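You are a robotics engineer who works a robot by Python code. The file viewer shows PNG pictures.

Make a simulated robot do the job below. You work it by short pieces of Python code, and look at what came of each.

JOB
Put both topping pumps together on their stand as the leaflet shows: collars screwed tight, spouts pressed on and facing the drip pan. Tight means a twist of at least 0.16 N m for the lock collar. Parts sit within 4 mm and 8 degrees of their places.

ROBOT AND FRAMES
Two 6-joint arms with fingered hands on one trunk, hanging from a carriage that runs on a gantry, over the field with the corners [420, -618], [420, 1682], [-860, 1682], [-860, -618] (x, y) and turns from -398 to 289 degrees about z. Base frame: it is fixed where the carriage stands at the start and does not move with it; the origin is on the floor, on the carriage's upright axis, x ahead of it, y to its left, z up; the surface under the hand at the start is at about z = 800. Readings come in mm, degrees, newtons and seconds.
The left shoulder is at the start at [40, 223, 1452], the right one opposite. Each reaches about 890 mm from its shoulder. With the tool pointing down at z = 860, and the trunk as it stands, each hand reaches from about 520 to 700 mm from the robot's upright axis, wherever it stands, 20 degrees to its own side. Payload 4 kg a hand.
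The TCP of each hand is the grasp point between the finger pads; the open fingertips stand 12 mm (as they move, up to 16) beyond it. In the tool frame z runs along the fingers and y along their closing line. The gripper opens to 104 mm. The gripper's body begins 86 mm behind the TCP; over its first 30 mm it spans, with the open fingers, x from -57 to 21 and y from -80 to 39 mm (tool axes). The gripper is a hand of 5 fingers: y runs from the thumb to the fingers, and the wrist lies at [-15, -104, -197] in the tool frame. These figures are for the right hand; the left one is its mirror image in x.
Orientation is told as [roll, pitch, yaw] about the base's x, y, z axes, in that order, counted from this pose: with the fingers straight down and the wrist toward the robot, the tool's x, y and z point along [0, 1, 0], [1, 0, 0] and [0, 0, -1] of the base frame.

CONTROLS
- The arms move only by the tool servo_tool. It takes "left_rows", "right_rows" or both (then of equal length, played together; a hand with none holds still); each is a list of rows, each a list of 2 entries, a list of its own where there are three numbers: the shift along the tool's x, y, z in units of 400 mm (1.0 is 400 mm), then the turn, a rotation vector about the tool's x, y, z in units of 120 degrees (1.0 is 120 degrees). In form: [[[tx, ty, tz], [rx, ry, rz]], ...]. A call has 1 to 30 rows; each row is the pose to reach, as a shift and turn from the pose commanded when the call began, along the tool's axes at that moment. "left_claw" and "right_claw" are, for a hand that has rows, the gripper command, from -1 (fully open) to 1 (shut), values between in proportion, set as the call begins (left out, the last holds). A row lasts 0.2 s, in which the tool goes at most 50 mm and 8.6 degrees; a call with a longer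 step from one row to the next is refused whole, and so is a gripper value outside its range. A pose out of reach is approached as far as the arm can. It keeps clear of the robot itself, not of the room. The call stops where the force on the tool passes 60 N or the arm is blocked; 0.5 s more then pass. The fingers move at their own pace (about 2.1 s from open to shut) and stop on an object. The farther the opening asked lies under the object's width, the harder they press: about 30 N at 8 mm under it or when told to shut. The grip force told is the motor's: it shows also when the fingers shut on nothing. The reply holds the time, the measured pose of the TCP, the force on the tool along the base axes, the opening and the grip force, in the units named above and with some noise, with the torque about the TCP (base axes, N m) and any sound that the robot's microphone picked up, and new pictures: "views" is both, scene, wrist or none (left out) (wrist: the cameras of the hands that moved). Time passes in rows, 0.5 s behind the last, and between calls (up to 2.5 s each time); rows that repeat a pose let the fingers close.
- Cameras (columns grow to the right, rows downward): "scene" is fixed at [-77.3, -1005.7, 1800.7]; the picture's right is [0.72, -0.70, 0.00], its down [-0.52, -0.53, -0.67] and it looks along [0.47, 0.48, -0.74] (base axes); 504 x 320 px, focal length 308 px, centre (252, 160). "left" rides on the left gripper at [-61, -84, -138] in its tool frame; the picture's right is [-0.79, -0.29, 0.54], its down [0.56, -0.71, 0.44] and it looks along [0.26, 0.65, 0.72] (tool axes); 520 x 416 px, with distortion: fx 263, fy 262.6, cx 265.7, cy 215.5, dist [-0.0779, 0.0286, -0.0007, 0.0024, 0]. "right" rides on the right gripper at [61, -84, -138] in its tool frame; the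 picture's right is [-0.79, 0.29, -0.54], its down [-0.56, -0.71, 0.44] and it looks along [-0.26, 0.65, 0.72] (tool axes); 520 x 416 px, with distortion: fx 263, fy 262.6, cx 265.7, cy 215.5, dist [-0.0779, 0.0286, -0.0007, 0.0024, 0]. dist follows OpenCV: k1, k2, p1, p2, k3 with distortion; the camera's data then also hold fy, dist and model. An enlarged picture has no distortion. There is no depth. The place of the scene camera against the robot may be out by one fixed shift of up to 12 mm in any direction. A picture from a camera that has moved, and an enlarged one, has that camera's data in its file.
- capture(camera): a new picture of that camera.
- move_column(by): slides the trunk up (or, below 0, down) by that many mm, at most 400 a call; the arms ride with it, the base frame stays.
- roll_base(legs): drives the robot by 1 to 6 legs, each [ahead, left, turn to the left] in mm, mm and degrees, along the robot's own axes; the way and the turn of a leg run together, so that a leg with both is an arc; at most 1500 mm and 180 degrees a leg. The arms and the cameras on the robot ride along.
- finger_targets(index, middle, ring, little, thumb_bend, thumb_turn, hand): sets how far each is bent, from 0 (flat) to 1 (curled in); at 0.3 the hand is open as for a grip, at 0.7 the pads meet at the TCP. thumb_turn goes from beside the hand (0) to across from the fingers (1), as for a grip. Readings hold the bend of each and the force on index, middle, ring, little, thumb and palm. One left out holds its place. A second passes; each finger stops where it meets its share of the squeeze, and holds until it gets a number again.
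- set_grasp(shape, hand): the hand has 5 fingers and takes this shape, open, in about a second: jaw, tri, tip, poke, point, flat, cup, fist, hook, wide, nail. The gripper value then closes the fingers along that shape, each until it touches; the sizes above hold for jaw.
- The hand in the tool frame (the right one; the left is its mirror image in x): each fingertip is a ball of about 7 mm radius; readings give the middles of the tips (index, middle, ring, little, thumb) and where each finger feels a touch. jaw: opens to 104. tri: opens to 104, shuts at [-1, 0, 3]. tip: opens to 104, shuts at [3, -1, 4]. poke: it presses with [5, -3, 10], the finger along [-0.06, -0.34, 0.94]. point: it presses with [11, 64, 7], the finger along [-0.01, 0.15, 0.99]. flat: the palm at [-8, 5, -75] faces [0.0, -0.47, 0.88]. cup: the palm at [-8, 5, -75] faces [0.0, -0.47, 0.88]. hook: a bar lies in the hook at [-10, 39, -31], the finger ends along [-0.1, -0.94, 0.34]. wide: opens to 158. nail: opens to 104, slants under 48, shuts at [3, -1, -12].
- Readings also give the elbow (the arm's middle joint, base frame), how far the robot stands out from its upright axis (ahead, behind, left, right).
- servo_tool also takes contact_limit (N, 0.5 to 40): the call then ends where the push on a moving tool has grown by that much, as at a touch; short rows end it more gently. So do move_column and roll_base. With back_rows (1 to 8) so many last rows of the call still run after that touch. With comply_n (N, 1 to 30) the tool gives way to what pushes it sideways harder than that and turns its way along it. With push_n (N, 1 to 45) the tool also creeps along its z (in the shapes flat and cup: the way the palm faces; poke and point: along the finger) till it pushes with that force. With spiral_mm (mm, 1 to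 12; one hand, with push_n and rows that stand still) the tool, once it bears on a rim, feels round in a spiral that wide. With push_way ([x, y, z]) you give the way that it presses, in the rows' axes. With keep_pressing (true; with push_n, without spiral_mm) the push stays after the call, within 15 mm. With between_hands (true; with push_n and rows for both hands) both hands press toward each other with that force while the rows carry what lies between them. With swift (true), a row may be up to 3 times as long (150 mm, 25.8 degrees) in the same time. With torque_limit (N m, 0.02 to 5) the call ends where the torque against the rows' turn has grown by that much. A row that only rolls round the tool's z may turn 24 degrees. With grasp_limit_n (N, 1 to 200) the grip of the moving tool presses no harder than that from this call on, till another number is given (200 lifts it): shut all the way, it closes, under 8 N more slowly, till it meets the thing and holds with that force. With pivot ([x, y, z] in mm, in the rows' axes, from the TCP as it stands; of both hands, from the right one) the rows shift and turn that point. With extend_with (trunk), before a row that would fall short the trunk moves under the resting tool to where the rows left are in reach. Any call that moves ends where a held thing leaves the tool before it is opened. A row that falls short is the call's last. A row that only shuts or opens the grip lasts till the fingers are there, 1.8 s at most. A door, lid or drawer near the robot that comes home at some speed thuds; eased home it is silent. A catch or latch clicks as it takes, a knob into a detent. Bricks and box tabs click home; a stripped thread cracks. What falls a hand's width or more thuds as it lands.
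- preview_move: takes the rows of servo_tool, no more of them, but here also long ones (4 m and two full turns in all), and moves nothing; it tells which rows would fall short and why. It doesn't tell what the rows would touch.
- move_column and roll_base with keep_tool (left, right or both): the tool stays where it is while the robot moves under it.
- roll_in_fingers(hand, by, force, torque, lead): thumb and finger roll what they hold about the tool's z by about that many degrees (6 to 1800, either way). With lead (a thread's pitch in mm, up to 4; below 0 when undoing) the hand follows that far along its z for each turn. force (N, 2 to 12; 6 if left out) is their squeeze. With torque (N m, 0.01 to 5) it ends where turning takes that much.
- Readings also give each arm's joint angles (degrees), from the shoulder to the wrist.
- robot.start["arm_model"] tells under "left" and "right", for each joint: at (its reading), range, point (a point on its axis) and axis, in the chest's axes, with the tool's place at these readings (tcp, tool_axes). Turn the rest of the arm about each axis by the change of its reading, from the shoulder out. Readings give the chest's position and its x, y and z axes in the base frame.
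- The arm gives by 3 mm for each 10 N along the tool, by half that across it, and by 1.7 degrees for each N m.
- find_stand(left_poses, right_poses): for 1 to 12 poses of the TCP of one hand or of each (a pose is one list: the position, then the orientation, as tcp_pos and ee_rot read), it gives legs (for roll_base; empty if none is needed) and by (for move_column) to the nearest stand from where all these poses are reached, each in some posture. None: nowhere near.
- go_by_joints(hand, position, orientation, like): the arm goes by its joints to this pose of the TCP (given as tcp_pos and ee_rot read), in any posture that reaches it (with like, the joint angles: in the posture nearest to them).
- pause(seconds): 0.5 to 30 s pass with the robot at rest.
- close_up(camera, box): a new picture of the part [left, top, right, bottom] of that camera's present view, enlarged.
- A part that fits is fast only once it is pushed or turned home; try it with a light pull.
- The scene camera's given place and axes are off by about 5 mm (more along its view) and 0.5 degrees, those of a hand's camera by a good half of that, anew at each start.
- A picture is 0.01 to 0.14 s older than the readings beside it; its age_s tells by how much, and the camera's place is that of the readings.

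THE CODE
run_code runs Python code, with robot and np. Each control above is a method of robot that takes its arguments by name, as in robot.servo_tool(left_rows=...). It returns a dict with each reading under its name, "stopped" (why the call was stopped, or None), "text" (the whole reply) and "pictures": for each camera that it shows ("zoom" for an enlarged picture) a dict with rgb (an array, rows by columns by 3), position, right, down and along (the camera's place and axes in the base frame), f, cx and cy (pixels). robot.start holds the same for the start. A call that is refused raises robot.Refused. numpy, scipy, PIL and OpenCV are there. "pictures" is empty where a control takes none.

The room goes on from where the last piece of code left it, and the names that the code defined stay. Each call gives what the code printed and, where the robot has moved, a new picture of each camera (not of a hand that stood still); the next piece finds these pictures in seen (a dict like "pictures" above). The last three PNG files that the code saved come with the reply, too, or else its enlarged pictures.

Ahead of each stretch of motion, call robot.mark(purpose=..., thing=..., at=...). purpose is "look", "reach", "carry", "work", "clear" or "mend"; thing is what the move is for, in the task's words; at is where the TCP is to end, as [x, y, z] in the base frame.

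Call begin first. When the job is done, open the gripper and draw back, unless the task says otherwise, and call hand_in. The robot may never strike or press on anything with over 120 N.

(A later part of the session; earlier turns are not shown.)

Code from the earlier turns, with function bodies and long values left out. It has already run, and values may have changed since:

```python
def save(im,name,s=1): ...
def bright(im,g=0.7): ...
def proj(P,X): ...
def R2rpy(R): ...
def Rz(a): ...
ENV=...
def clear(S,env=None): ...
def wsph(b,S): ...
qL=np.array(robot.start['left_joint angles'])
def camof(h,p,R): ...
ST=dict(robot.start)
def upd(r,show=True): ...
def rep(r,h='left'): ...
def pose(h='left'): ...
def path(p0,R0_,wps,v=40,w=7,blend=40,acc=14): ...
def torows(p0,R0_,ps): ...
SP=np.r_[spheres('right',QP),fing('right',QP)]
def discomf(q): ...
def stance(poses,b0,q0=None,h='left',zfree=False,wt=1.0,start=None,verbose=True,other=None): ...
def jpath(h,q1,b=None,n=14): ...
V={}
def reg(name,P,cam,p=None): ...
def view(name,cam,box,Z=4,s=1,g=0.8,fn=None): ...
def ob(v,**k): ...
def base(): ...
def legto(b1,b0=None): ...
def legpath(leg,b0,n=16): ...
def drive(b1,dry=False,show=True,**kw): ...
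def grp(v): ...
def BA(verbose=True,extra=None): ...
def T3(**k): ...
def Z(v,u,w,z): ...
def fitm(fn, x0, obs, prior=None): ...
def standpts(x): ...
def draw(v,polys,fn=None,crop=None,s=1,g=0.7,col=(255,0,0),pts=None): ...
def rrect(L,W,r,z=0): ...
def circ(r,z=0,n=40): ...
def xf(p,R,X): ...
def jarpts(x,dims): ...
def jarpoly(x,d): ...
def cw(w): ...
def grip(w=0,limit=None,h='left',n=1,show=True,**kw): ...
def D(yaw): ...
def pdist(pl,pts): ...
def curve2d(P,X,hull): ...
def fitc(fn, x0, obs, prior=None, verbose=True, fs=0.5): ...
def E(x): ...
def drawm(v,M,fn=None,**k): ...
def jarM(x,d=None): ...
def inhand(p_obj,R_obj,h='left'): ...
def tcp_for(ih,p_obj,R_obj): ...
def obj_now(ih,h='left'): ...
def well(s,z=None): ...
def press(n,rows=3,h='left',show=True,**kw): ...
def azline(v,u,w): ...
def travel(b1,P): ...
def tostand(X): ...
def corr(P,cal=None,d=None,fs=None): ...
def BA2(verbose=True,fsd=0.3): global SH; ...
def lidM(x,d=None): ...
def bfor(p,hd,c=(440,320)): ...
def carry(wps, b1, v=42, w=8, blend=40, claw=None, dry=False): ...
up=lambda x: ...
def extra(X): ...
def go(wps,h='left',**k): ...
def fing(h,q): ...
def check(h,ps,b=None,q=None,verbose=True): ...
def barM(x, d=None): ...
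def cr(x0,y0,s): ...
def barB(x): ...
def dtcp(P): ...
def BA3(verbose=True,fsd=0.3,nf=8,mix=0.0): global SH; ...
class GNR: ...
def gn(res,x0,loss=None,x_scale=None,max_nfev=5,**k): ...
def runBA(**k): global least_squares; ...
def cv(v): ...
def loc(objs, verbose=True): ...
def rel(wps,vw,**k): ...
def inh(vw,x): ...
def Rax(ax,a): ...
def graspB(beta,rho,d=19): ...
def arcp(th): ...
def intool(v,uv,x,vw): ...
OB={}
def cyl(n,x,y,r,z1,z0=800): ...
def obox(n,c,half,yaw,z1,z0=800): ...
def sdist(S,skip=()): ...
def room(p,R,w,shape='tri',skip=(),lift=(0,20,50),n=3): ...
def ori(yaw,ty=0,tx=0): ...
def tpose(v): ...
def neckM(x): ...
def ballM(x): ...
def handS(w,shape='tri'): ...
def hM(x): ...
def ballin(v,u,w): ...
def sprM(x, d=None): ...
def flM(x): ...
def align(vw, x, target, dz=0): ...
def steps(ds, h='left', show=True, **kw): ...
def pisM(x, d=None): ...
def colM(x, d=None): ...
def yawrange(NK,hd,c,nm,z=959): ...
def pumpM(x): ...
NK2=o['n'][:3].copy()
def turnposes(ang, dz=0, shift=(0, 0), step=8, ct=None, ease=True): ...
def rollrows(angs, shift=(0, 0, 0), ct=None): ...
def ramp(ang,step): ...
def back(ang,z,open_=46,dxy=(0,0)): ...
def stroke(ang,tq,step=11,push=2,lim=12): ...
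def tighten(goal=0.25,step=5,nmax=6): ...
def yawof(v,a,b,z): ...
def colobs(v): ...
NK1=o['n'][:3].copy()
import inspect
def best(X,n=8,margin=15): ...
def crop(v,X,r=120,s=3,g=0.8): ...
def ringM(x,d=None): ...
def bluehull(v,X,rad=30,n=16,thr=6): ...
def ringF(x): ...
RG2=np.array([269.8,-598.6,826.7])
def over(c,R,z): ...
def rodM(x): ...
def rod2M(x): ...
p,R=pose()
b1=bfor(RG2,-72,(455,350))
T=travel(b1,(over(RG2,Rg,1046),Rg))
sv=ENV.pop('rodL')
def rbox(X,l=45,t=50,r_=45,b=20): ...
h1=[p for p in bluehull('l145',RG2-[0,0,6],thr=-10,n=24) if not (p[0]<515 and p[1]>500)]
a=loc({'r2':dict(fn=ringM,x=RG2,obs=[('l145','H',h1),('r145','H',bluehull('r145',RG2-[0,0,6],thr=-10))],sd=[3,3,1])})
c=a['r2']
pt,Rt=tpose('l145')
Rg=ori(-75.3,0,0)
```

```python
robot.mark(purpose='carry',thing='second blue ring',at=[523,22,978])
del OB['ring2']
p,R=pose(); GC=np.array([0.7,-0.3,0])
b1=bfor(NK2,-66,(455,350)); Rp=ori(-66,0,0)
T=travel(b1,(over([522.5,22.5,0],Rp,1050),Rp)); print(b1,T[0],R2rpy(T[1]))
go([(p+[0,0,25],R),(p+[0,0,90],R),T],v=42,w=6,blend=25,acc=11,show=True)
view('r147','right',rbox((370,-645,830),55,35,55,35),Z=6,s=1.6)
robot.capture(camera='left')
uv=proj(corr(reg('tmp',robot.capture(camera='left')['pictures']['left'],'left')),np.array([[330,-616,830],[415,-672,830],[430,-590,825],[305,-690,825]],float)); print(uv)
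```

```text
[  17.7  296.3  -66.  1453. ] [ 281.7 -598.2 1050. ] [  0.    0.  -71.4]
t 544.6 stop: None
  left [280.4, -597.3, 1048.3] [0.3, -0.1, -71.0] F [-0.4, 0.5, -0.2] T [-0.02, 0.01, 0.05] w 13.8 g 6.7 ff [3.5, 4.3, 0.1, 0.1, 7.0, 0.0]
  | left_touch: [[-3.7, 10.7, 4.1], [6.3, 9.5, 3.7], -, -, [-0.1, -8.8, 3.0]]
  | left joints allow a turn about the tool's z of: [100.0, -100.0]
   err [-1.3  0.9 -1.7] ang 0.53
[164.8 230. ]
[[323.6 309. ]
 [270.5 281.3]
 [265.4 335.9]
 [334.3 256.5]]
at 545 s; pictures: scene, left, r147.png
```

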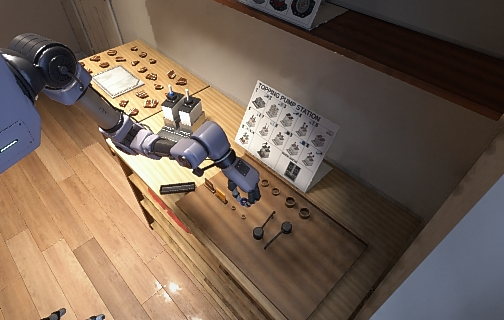

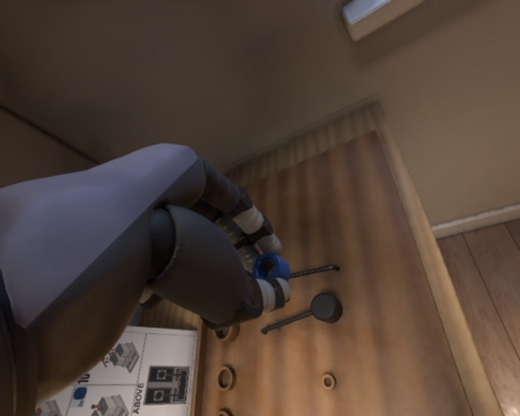

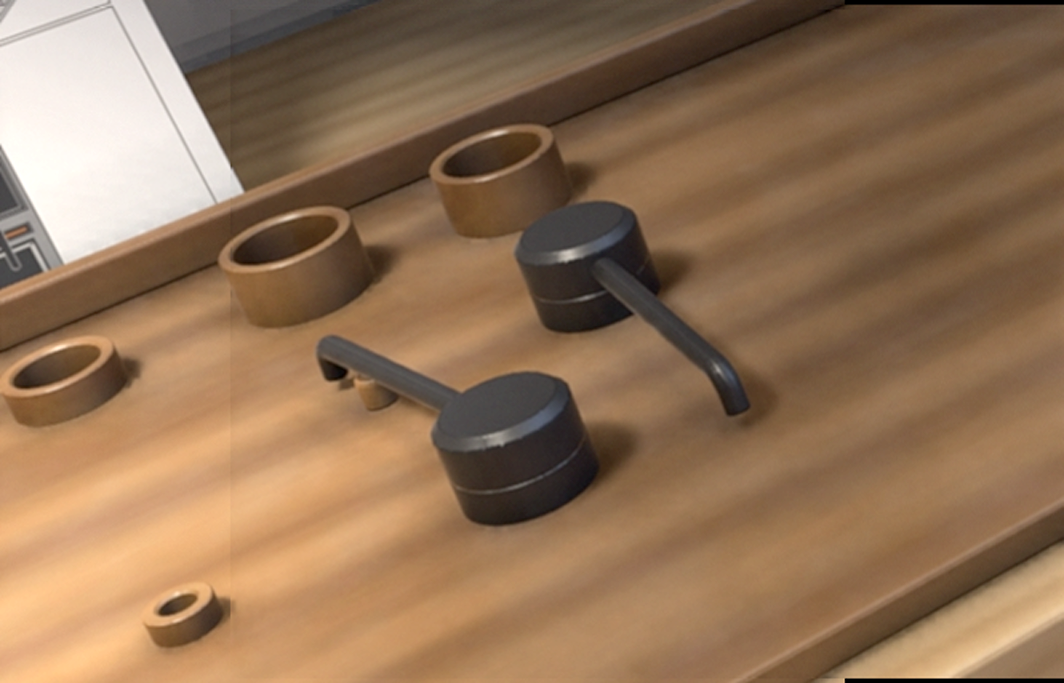

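```python
view('l147','left',[250,245,360,345],Z=6,s=1.5)
view('l147L','left',[130,345,210,416],Z=6,s=1.5)
drive(b1,show=False); rep(ST); print(base())
r=go([(over([522.5,22.5,0],Rp,1043),Rp)],v=20)
view('l148','left',[225,220,375,360],Z=6,s=1.15)
view('r148','right',rbox((522.5,22.5,1020),45,45,40,35),Z=6,s=1.8)
```

```text
leg [-457.5  406.1    5.4] {'left': (18.0, 'rodR', 22), 'right': (256.0, 'table', 25)} ymin -277 tcp max x 521 end [ 520.7   22.6 1048.3]
t 548.3 stop: None
  left [526.5, 19.8, 1047.5] [0.4, -0.1, -65.9] F [0.3, 0.3, -0.4] T [-0.01, -0.02, 0.02] w 12.1 g 6.9 ff [3.8, 3.9, 0.0, 0.0, 6.8, 0.0]
  | left_touch: [[-4.6, 9.8, 4.0], [7.1, 9.6, 3.9], -, -, [0.6, -10.2, 2.7]]
[  24.5  294.8  -66.1 1452.4]
t 549.1 stop: None
  left [522.9, 21.9, 1041.9] [0.4, -0.2, -65.9] F [0.4, -0.8, 0.1] T [0.01, -0.01, 0.01] w 12.1 g 7.1 ff [3.8, 3.9, 0.0, 0.0, 6.9, 0.1]
  | left_touch: [[-3.9, 10.5, 4.2], [6.7, 9.2, 4.4], -, -, [0.3, -9.7, 3.0]]
  | left joints allow a turn about the tool's z of: [100.0, -100.0]
   err [ 0.9 -0.  -1.1] ang 0.46
[127.7 178.5]
at 549 s; pictures: scene, right, left, l147L.png, l148.png, r148.png
```

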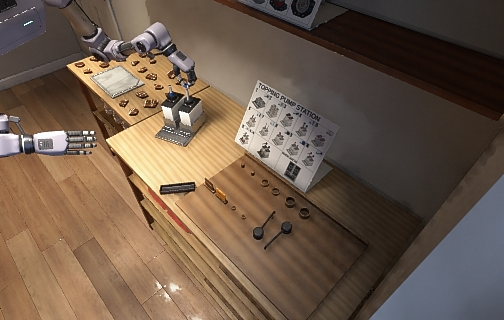

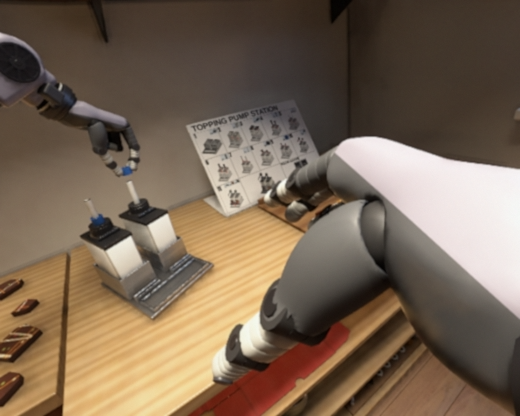

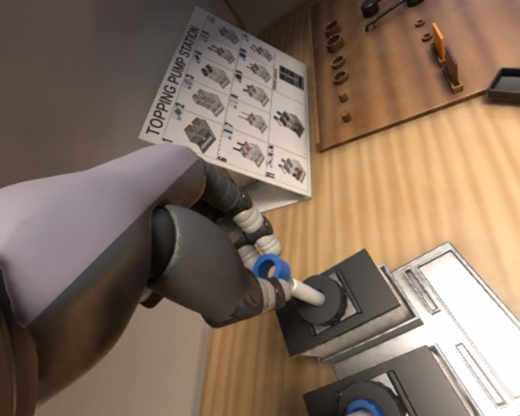

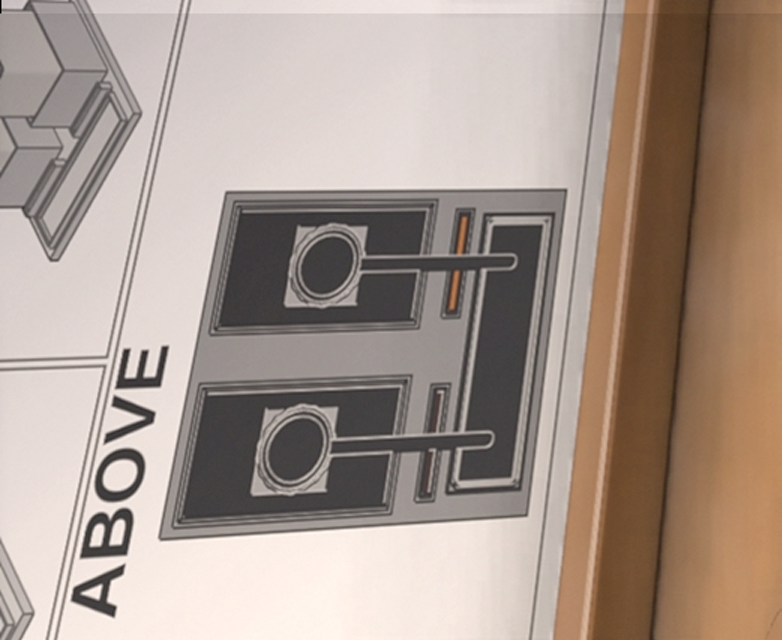

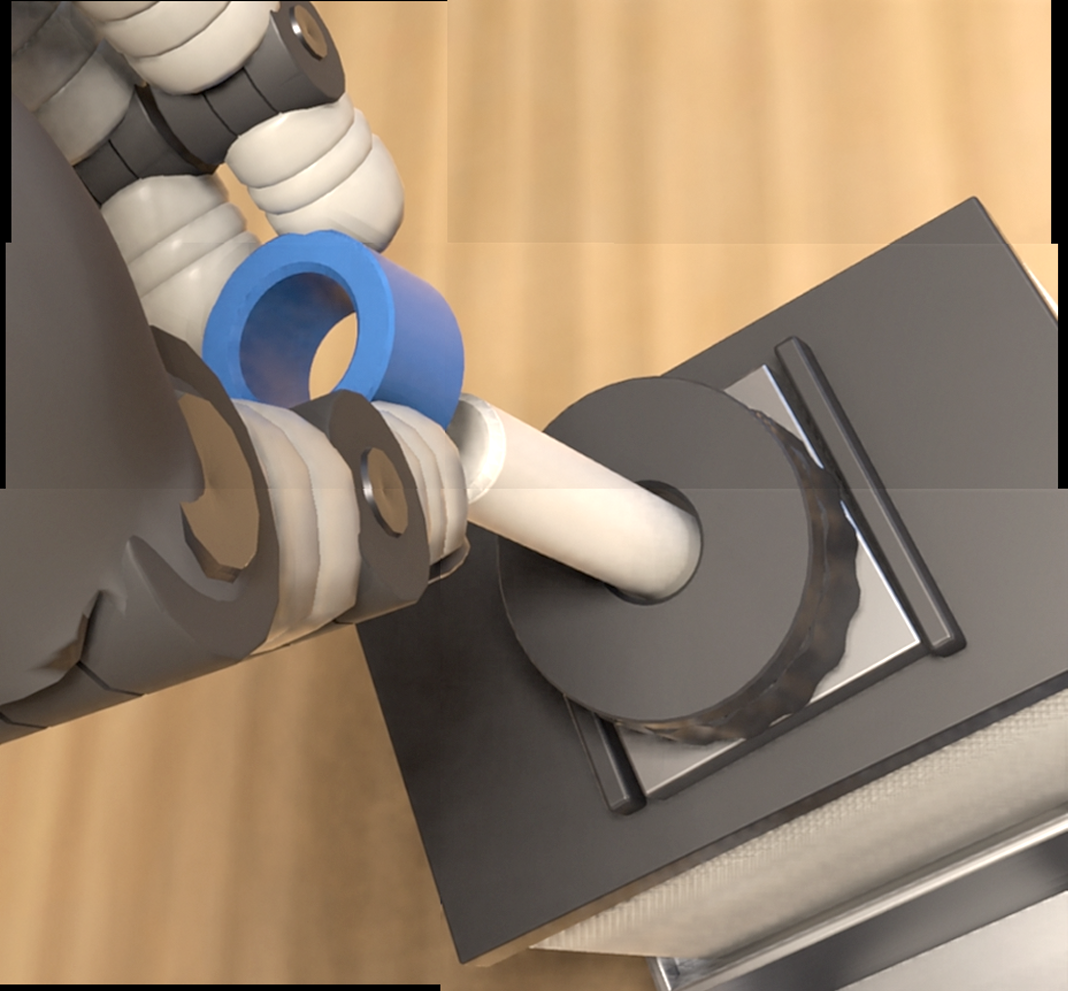

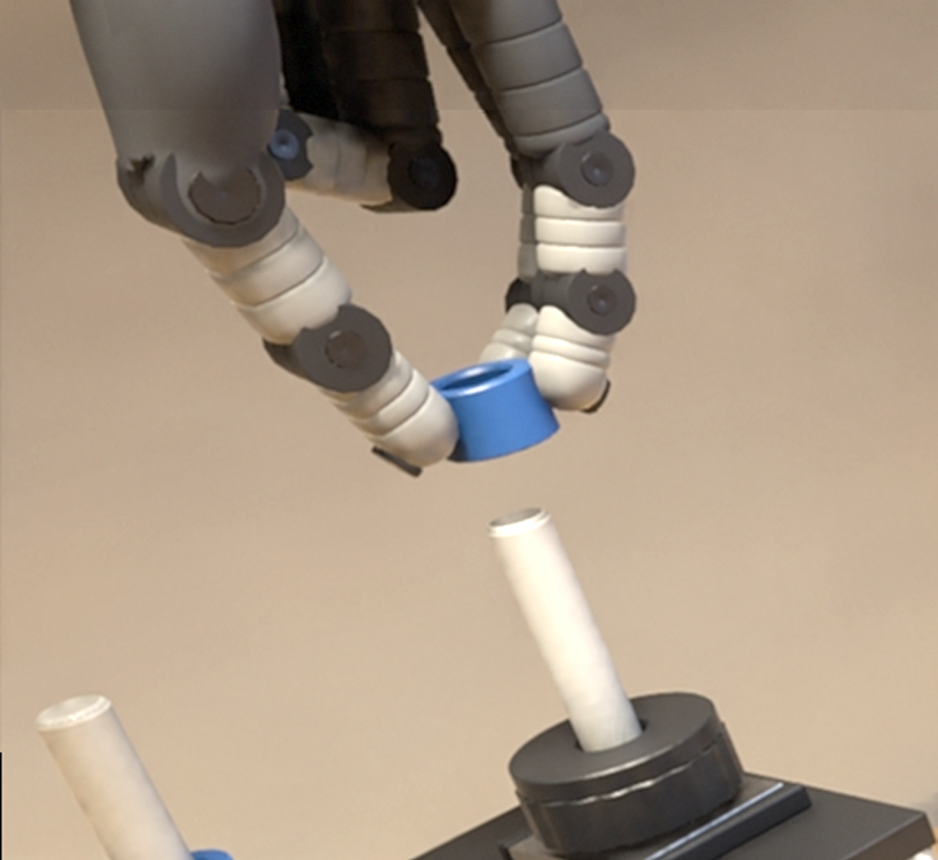

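```python
p,R=pose(); c0=p+R@[0.7,-0.3,-2.5]
hl=[q for q in bluehull('l148',c0-[0,0,6],thr=10,n=28) if q[1]<385]
hr=[q for q in bluehull('r148',c0-[0,0,6],thr=10,n=24) if (q[0]>460 and q[1]>420) or (q[1]<380 and 440<q[0]<520)]
oG=[('l148','H',hl),('r148','H',hr),('l148','hole',[(310,273),(348,290),(357,322),(347,365),(242,365),(244,325),(272,288)])]
oR=[('l148','Hr',[(476,396),(545,431),(640,484),(470,522),(540,555),(620,590)]),('l148','rtop',[(494,409),(505,440),(497,476),(474,500)]),('r148','Hr',[(489,532),(530,632),(572,725),(550,517),(590,610),(628,695),(518,511)]),('r148','Pt',[(519,520)]),
 ('l148','ctop',[(660,376),(600,388),(545,428),(497,560),(512,630),(565,694),(650,720),(720,703),(780,645),(810,550),(790,455),(728,394)]),('l148','chole',[(655,480),(690,498),(703,540),(688,583),(648,604),(615,592)]),
 ('r148','ctop',[(510,768),(535,740),(670,693),(705,699),(712,712),(670,748),(590,779),(530,786)])]
a=loc({'ring':dict(fn=ringM,x=np.r_[c0,0,0],obs=oG),'rod':dict(fn=rod2M,x=[522.5,22.5,965.6,0,0,50],obs=oR,sd=[5,5,1,1.5,1.5,1])})
M={**{k+'1':v for k,v in ringM(a['ring']).items()},**rod2M(a['rod'])}
drawm('l148',M,'a.png',crop=[150,200,900,760],s=1.3); drawm('r148',M,'b.png',crop=[380,330,770,860],s=1.8)
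rb=a['ring'][:3]-E(np.r_[a['ring'][3:5],0])[:,2]*13.8; rt=a['rod'][:3]+a['rod'][3:6]; print(rb,rt,rt-rb)
```

```text
big res ring r148 H [-0.1 -0.  -0.1 -0.  -0.1 -0.1  0.1  1.4  0.2  0.2 -0.  -0.1 -0.4]
ring [522.87, 21.35, 1044.28, 0.78, -0.57] sd [0.82, 0.7, 0.64, 1.17, 0.67]
rod [522.17, 24.21, 965.25, -0.04, 0.52, 49.77] sd [0.82, 0.68, 0.65, 0.3, 0.19, 0.36]
[ 523.    21.5 1030.5] [ 522.1   24.7 1015. ] [ -0.9   3.2 -15.5]
at 549 s; pictures: a.png, b.png
```

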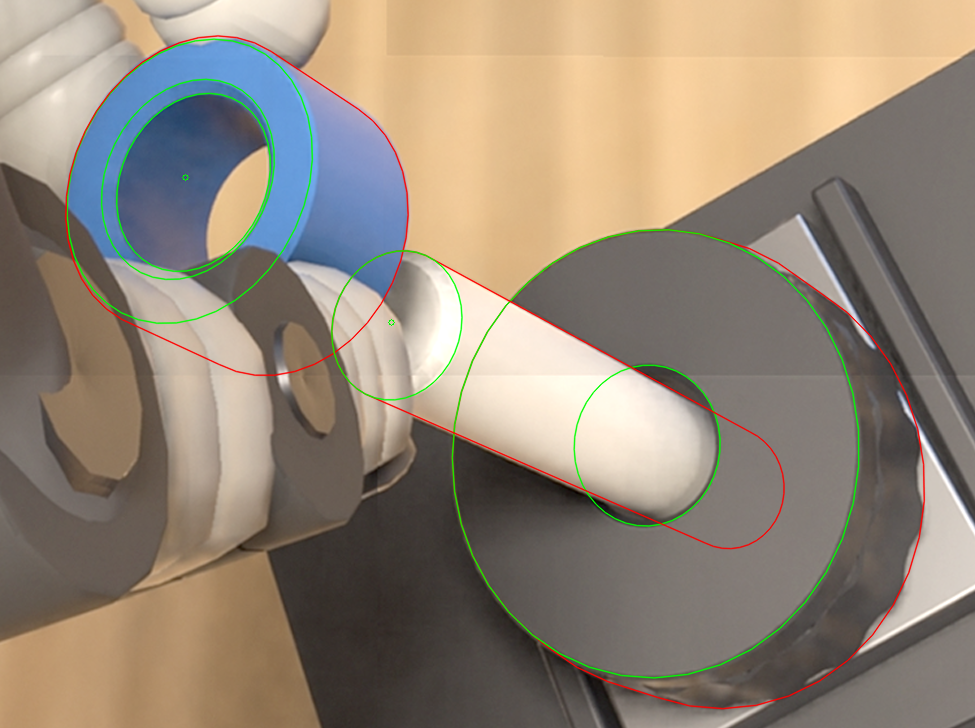

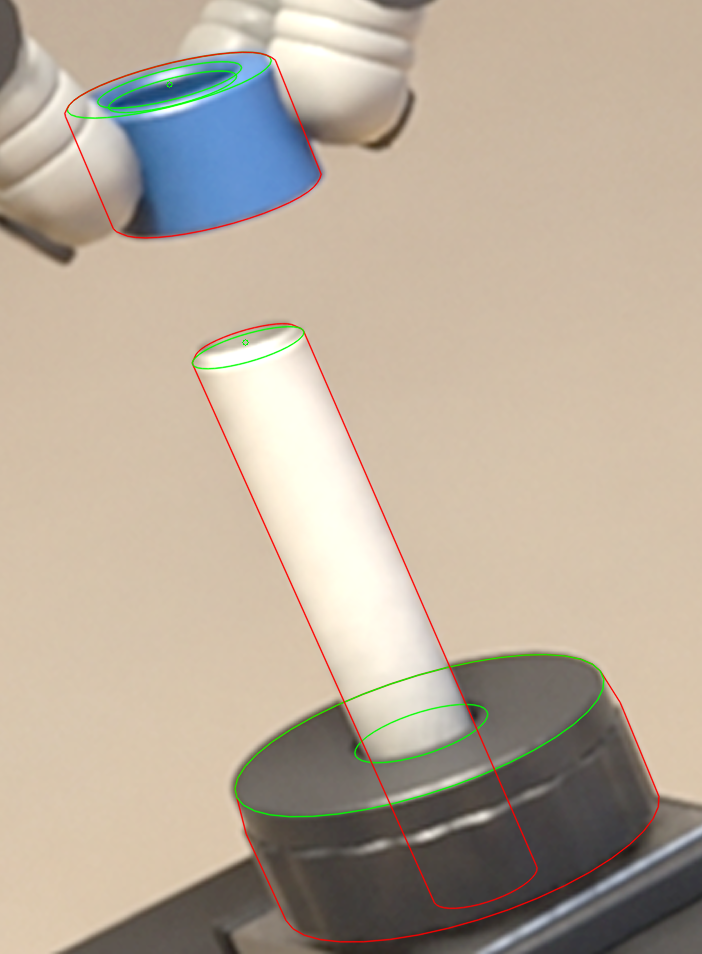

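```python
d=np.array([-0.9,3.1,0])
r=steps([d*0.7+[0,0,-3.5],d+[0,0,-8],d+[0,0,-12],d+[0,0,-15],d+[0,0,-18],d+[0,0,-21]]+[d+[0,0,-z] for z in [25,30,35,40,45,50,55,59,62,64.5,66.5,68]],contact_limit=1.8)
view('l149','left',[225,220,375,360],Z=6,s=1.15)
view('r149','right',rbox((522.5,22.5,990),45,45,40,35),Z=6,s=1.8)
```

```text
t 553.2 stop: stopped in row 18 (left hand): the force on the tool changed by as much as was asked; the commanded pose now lies on the row's line, as far along as the tool got
  left [521.4, 24.2, 978.7] [0.0, 0.1, -65.9] F [-0.5, 0.1, 0.5] T [-0.03, -0.03, -0.02] w 11.6 g 7.0 ff [3.6, 4.4, 0.0, 0.1, 7.3, 0.0]
  | left_touch: [[-3.3, 9.3, 5.2], [6.5, 9.4, 4.0], -, -, [0.0, -9.6, 2.8]]
  | left joints allow a turn about the tool's z of: [110.0, -120.0]
  | stopped in row 18 (left hand): the force on the tool changed by as much as was asked; the commanded pose now lies on the row's line, as far along as the tool got
[133.  191.6]
at 553 s; pictures: scene, left, l149.png, r149.png
```

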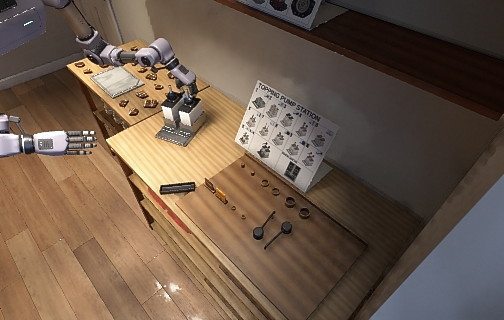

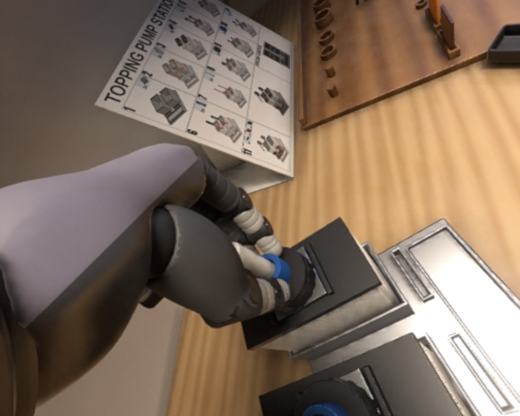

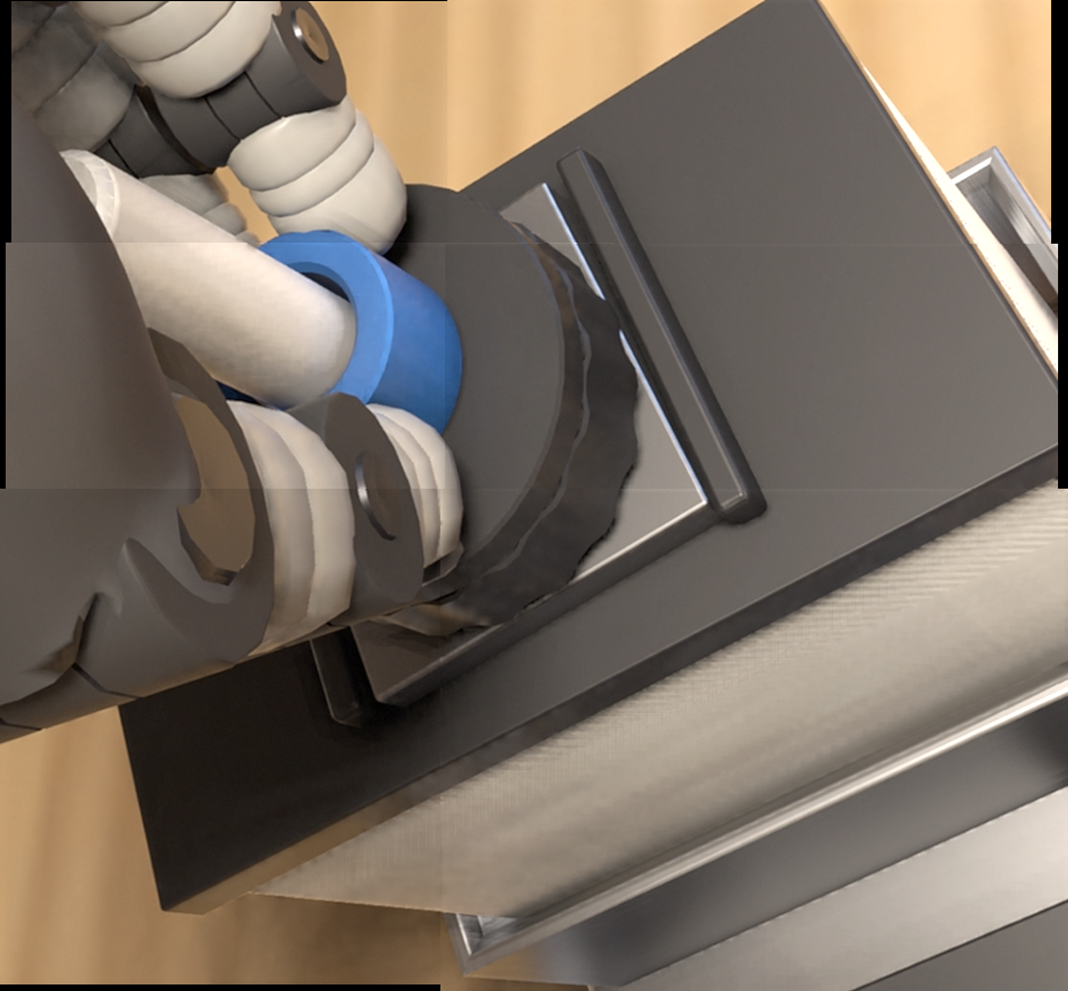

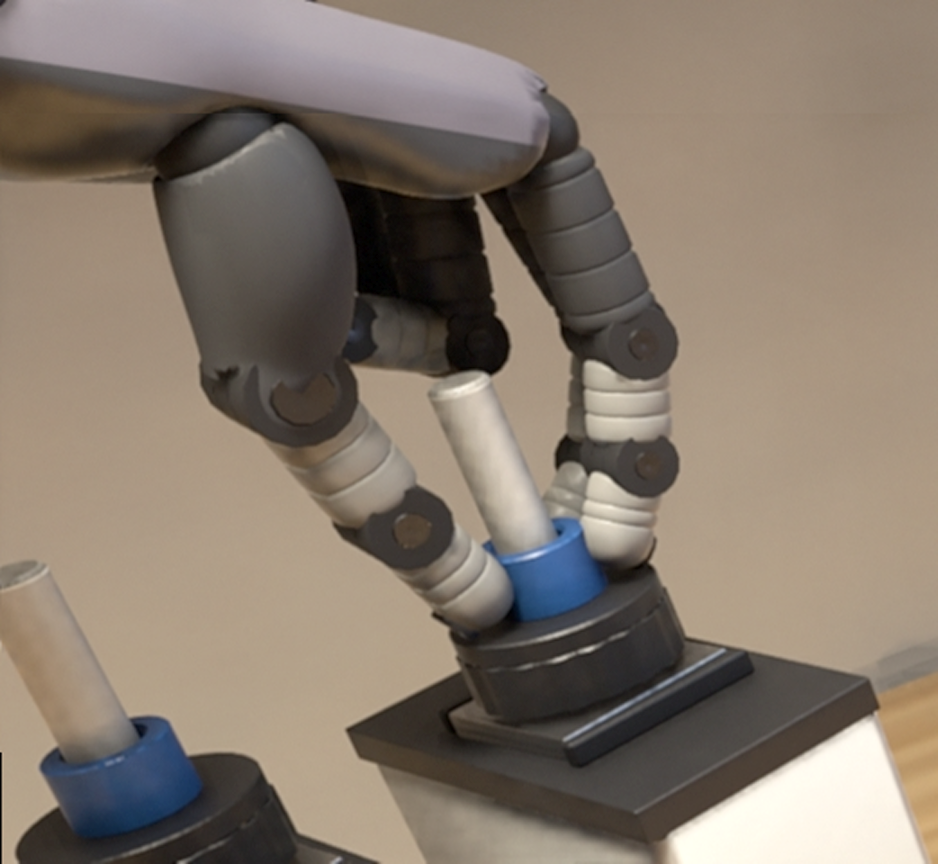

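```python
save(bright(V['l147']['rgb'],0.65),'a.png'); save(bright(V['r99b']['rgb'],0.7),'b.png'); save(bright(V['l99b']['rgb'],0.7),'c.png')
```

```text
at 553 s; pictures: a.png, b.png, c.png
```

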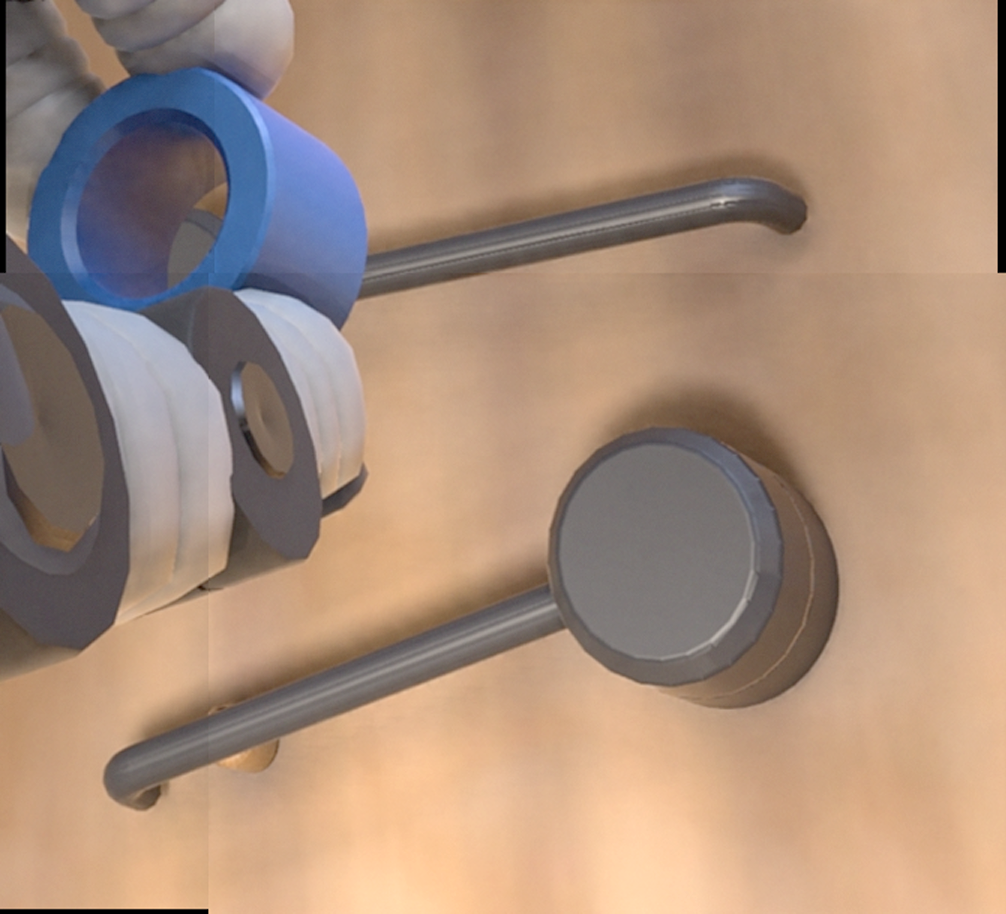

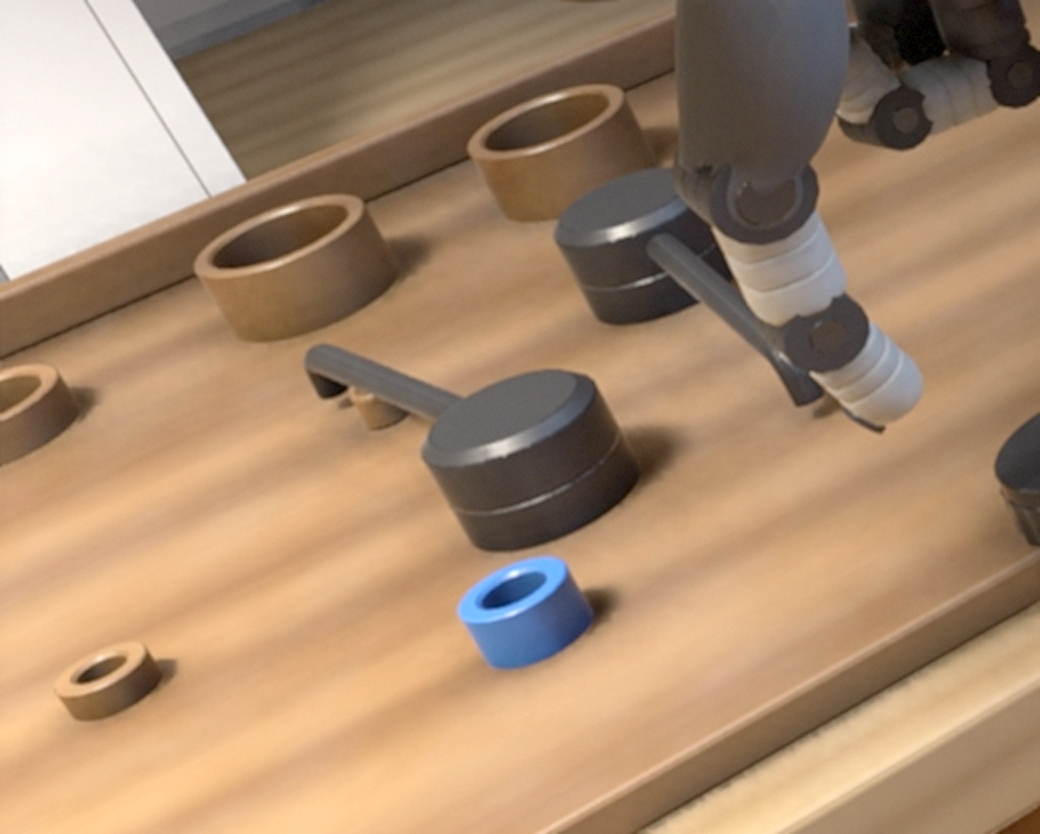

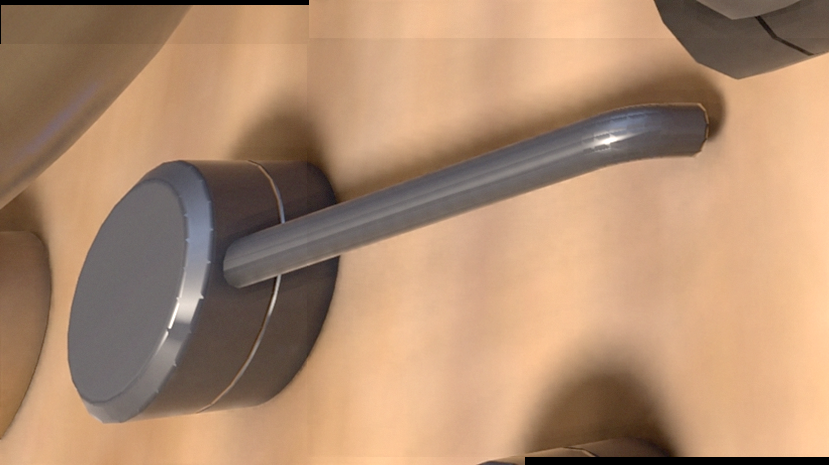

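```python
SD=[19,25,16.3,2.7,3.7,7,100,11,110,23]  # Rh,Hh,rtop,chamfer,rt,depth at head,L,depth at L,tipL,tip depth
def ycirc(r,x,z,n=16): t=np.linspace(0,2*np.pi,n+1); return np.stack([0*t+x,r*np.cos(t),z+r*np.sin(t)],1)
def spoM(x,d=None):
    # x: top centre, yaw, [roll,pitch in base axes]
    d=SD if d is None else d; R=(E(np.r_[x[4:6],0]) if len(x)>4 else np.eye(3))@Rz(x[3]); f=lambda X:xf(x[:3],R,np.array(X,float))
    e=lambda s:-d[5]-(d[7]-d[5])*(s-d[0])/(d[6]-d[0])
    return dict(top=f(circ(d[2],0)),H=f(np.r_[circ(d[2],0),circ(d[0],-d[3]),circ(d[0],-d[1])]),Ht=f(np.r_[ycirc(d[4],10,e(10)),ycirc(d[4],108,e(108))]),Ptip=f([[d[8],0,-d[9]]]),Pc=f([[0,0,0]]),bot=f(circ(d[0],-d[1])))
o1=[('l66b','H',[(585,209),(620,217),(641,236),(660,290),(677,338),(665,378),(620,423),(560,447),(520,443),(498,425),(454,330),(462,295),(500,250),(545,220)]),('l66b','top',[(462,310),(478,335),(520,332),(575,305),(615,265),(624,235)]),('l66b','Ht',[(460,355),(330,455),(200,555),(478,385),(340,484),(210,582)]),('l66b','Ptip',[(138,677)]),
('l147','H',[(665,427),(720,439),(770,470),(815,507),(838,570),(828,640),(790,688),(740,707),(690,700),(620,677),(570,632),(549,565),(562,505),(605,450)]),('l147','top',[(660,443),(720,465),(755,530),(748,600),(710,648),(660,659),(600,635),(560,570),(575,495),(610,458)]),('l147','Ht',[(545,586),(340,665),(180,727),(560,630),(360,707),(190,771)]),
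('r147','H',[(525,372),(565,381),(585,425),(598,468),(575,500),(510,524),(470,517),(448,475),(432,430),(455,400),(490,380)]),('r147','Ht',[(350,341),(400,364),(460,392),(360,372),(438,412)]),('r147','Ptip',[(335,374)])]
o2=[('l66b','H',[(165,299),(192,306),(222,350),(247,393),(240,435),(200,478),(155,492),(120,478),(85,435),(68,400),(80,362),(120,318)]),('l66b','top',[(72,385),(85,403),(120,398),(160,370),(183,335)]),('l66b','Ht',[(210,320),(380,222),(530,131),(218,347),(390,246),(545,156)]),('l66b','Ptip',[(607,163)]),
('l147','Ht',[(370,256),(550,215),(690,184),(365,297),(550,259),(690,229)]),('l147','Ptip',[(795,216)]),
('r147','H',[(590,201),(630,208),(648,245),(660,280),(635,315),(575,331),(545,324),(528,290),(515,250),(535,222)]),('r147','Ht',[(612,260),(670,310),(712,347),(597,280),(650,324),(695,363)]),('r147','Ptip',[(738,409)]),
('l99b','H',[(175,161),(250,160),(310,161),(335,190),(338,265),(315,350),(280,395),(240,407),(160,417),(108,422),(78,402),(68,340),(85,260),(125,198)]),('l99b','top',[(155,181),(180,205),(186,250),(172,320),(135,378),(100,402)]),('l99b','Ht',[(250,234),(430,170),(570,122),(250,284),(430,224),(570,178)]),('l99b','Ptip',[(703,130)])]
def both(x):
    d=list(x[8:14])+[100]+list(x[14:17]); A=spoM(x[:4],d); B=spoM(x[4:8],d)
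    return {**{k+'1':v for k,v in A.items()},**{k+'2':v for k,v in B.items()}}
a=loc({'s':dict(fn=both,x=[329.8,-616.5,837,14,415,-672.5,837,190,19,25,16.3,2.7,3.7,7,11,110,23],obs=[(v,n+'1',p) for v,n,p in o1]+[(v,n+'2',p) for v,n,p in o2])})
x=a['s']; SD=list(x[8:14])+[100]+list(x[14:17]); SP1=x[:4]; SP2=x[4:8]
drawm('l66b',both(x),'a.png'); drawm('r147',both(x),'b.png'); drawm('l147',both(x),'c.png')
```

```text
big res s l66b top1 [ 0.2  0.6 -0.8 -1.1 -0.3  0.5]
   big res s l99b H2 [ 0.1 -0.2 -0.4 -0.2  0.3 -0.5 -0.5  0.   0.1  0.  -1.6 -0.3 -0.3  0.2]
s [326.25, -617.94, 840.73, 11.35, 414.3, -672.92, 840.78, 179.91, 18.82, 27.53, 15.7, 3.21, 3.46, 8.66, 10.11, 110.59, 23.49] sd [0.64, 0.56, 0.76, 0.15, 0.81, 0.66, 0.79, 0.12, 0.09, 0.2, 0.08, 0.29, 0.06, 0.25, 0.33, 0.36, 0.32]
at 553 s; pictures: a.png, b.png, c.png
```

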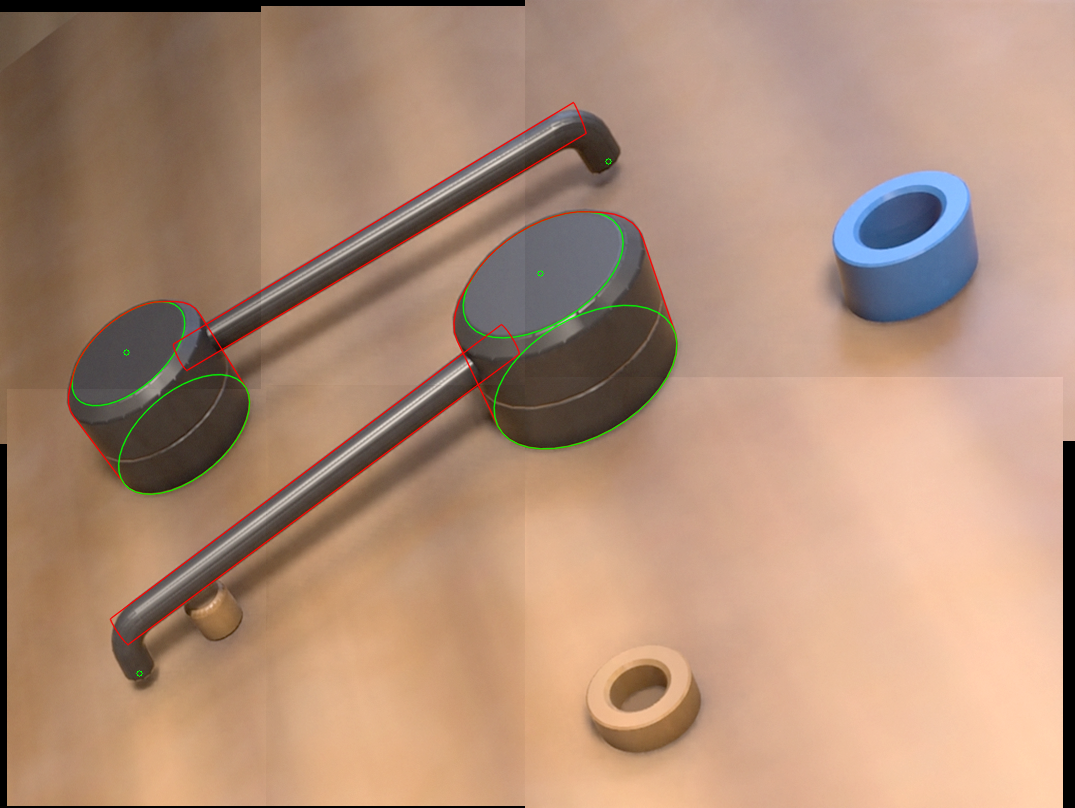

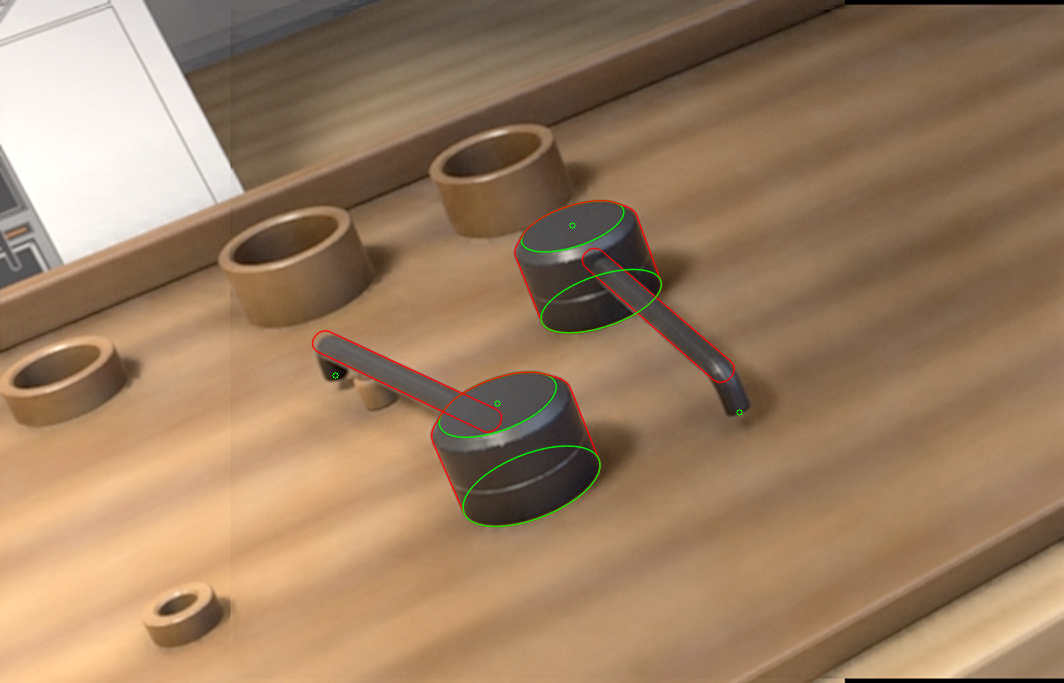

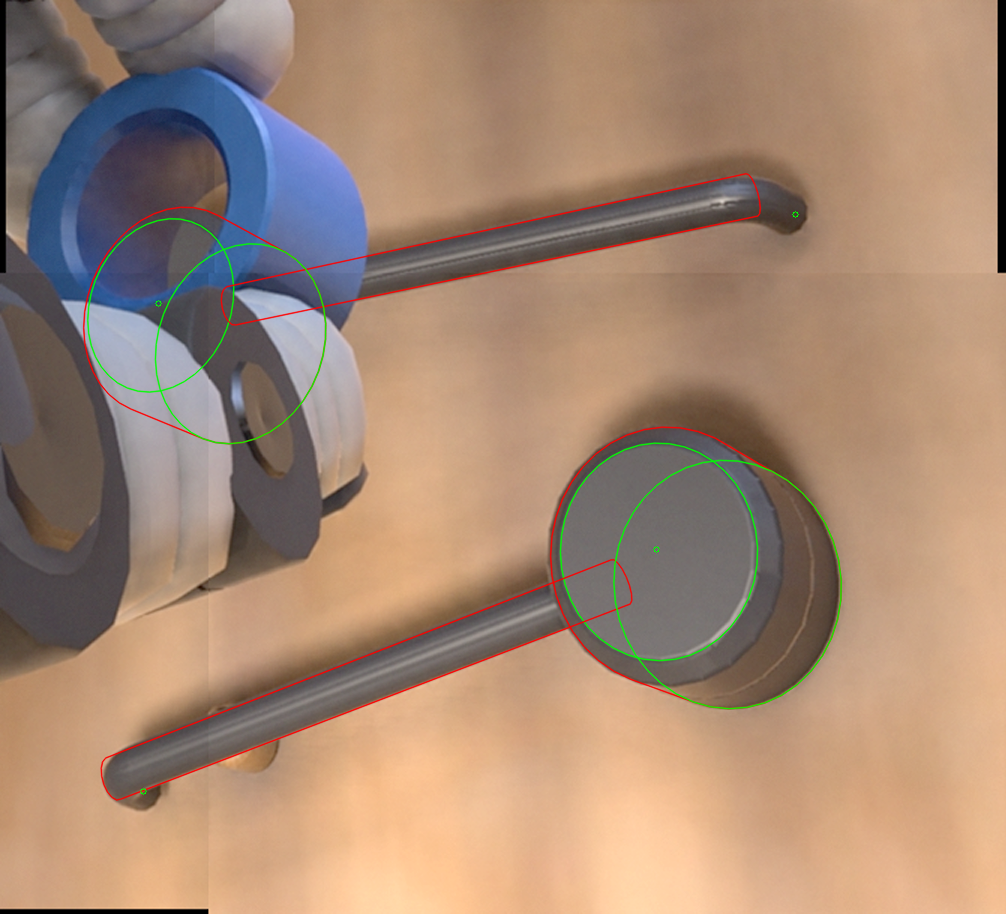

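```python
def spoutOB(n,x):
    OB['sp'+n]=('c',x[0],x[1],19,x[2]-28,x[2]); u=Rz(x[3])[:2,0]; OB['tube'+n]=('b',np.array(x[:2])+u*66,np.array([49.,3.6]),x[3],x[2]-24,x[2]-5)
spoutOB('1',SP1); spoutOB('2',SP2)
GC=np.array([1,-0.5,0])
for hd,yaw in [(-72,-75),(-75,-85),(-72,-90)]:
    b1=bfor(SP2,hd,(455,350)); Rg=ori(yaw,0,0); print('pick2',b1, room(over(SP2[:3],Rg,833),Rg,52,skip=('sp2',)),clear(wsph(b1,SP)))
    check('left',[(over(SP2[:3],Rg,1050),Rg),(over(SP2[:3],Rg,833),Rg)],b1,q=qL)
    Rp=ori(yaw+22.6,0,0); b2=bfor(NK2,-66,(455,350)); check('left',[(over(NK2,Rp,1070),Rp),(over(NK2,Rp,1000),Rp)],b2,q=qL)
for hd,yaw,hd2 in [(-78,-130,-30),(-78,-120,-20),(-80,-110,-10),(-85,-110,-10)]:
    b1=bfor(SP1,hd,(455,350)); Rg=ori(yaw,0,0); print('pick1',b1, room(over(SP1[:3],Rg,833),Rg,52,skip=('sp1','sp2','tube2')),clear(wsph(b1,SP)))
    check('left',[(over(SP1[:3],ori(y,0,0),1050),ori(y,0,0)) for y in np.linspace(-75,yaw,5)]+[(over(SP1[:3],Rg,833),Rg)],b1,q=qL)
    Rp=ori(yaw+191.2,0,0); b2=bfor(NK1,hd2,(455,380)); print('   place',b2,clear(wsph(b2,SP))); check('left',[(over(NK1,ori(y,0,0),1070),ori(y,0,0)) for y in np.linspace(hd2,yaw+191.2,8)]+[(over(NK1,Rp,1000),Rp)],b2,q=qL)
```

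```text
pick2 [ -59.2 -348.3  -72.  1453. ] [(19.3, 'tube1'), (21.8, 'tube2'), (43.6, 'bh2')] (224.0, 'sill', 23)
check left n 2 ikerr 0.0 margin 23 dq 38 j2min 12 clear (71.0, 'table', 18) q [ -2.6  11.7   0.   82.9  15.8 -43.6  -6.4]
check left n 2 ikerr 0.1 margin 22 dq 31 j2min 13 clear (29.0, 'rodR', 18) q [ -3.9  12.5   0.  112.9   1.6 -73.2  18.5]
pick2 [ -41.5 -324.   -75.  1453. ] [(19.3, 'tube1'), (24.4, 'tube2'), (44.1, 'bh2')] (249.0, 'sill', 23)
check left n 2 ikerr 0.2 margin 24 dq 37 j2min 14 clear (71.0, 'table', 18) q [ -2.1  13.6   0.   83.   23.7 -45.1 -16.4]
check left n 2 ikerr 0.1 margin 21 dq 32 j2min 17 clear (28.0, 'rodR', 18) q [ -4.7  17.    0.  113.7  11.1 -71.5  10.7]
pick2 [ -59.2 -348.3  -72.  1453. ] [(19.8, 'tube1'), (22.8, 'tube2'), (44.8, 'bh2')] (224.0, 'sill', 23)
check left n 2 ikerr 0.1 margin 24 dq 37 j2min 16 clear (71.0, 'table', 18) q [ -1.   15.7   0.   82.4  32.2 -47.5 -27.4]
check left n 2 ikerr 0.1 margin 21 dq 32 j2min 19 clear (28.0, 'rodR', 18) q [ -4.9  19.3   0.  113.8  15.9 -70.8   6.7]
pick1 [-110.7 -245.7  -78.  1453. ] [(9.7, 'tube1'), (48.3, 'seat2'), (98.6, 'seat1')] (327.0, 'sill', 23)
check left n 6 ikerr 0.2 margin 24 dq 39 j2min 20 clear (71.0, 'table', 18) q [  8.   21.    0.   72.4  55.5 -64.5 -68.8]
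   place [ -94.4    5.1  -30.  1453. ] (228.0, 'table', 20)
check left n 9 ikerr 0.2 margin 5 dq 31 j2min 1 clear (30.0, 'rodL', 18) q [  12.4    0.5    0.    90.   -37.2 -100.6   83.4]
pick1 [-110.7 -245.7  -78.  1453. ] [(13.9, 'tube1'), (44.1, 'seat2'), (94.2, 'seat1')] (327.0, 'sill', 23)
check left n 6 ikerr 0.1 margin 24 dq 38 j2min 20 clear (71.0, 'table', 18) q [  4.6  20.2   0.   76.5  51.2 -58.6 -57.5]
   place [ -67.9  -94.8  -20.  1453. ] (228.0, 'table', 20)
check left n 9 ikerr 0.2 margin 5 dq 31 j2min 1 clear (29.0, 'rodL', 18) q [  12.4    0.5    0.    90.   -37.2 -100.6   83.4]
pick1 [ -97.4 -230.6  -80.  1453. ] [(17.2, 'tube1'), (41.4, 'seat2'), (91.0, 'seat1')] (345.0, 'sill', 23)
check left n 6 ikerr 0.0 margin 23 dq 37 j2min 18 clear (71.0, 'table', 18) q [  1.3  18.4   0.   80.2  43.1 -52.4 -43. ]
   place [ -24.5 -188.5  -10.  1453. ] (227.0, 'table', 21)
check left n 9 ikerr 0.2 margin 5 dq 31 j2min 1 clear (29.0, 'rodL', 18) q [  12.4    0.5    0.    90.   -37.2 -100.6   83.4]
pick1 [ -62.1 -195.2  -85.  1453. ] [(17.2, 'tube1'), (41.4, 'seat2'), (91.0, 'seat1')] (376.0, 'table', 19)
check left n 6 ikerr 0.0 margin 23 dq 37 j2min 16 clear (71.0, 'table', 18) q [  0.2  17.4   0.   81.3  38.8 -50.2 -36.7]
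   place [ -24.5 -188.5  -10.  1453. ] (227.0, 'table', 21)
check left n 9 ikerr 0.2 margin 5 dq 31 j2min 1 clear (29.0, 'rodL', 18) q [  12.4    0.5    0.    90.   -37.2 -100.6   83.4]
at 553 s; pictures: none, as the robot has not moved
```

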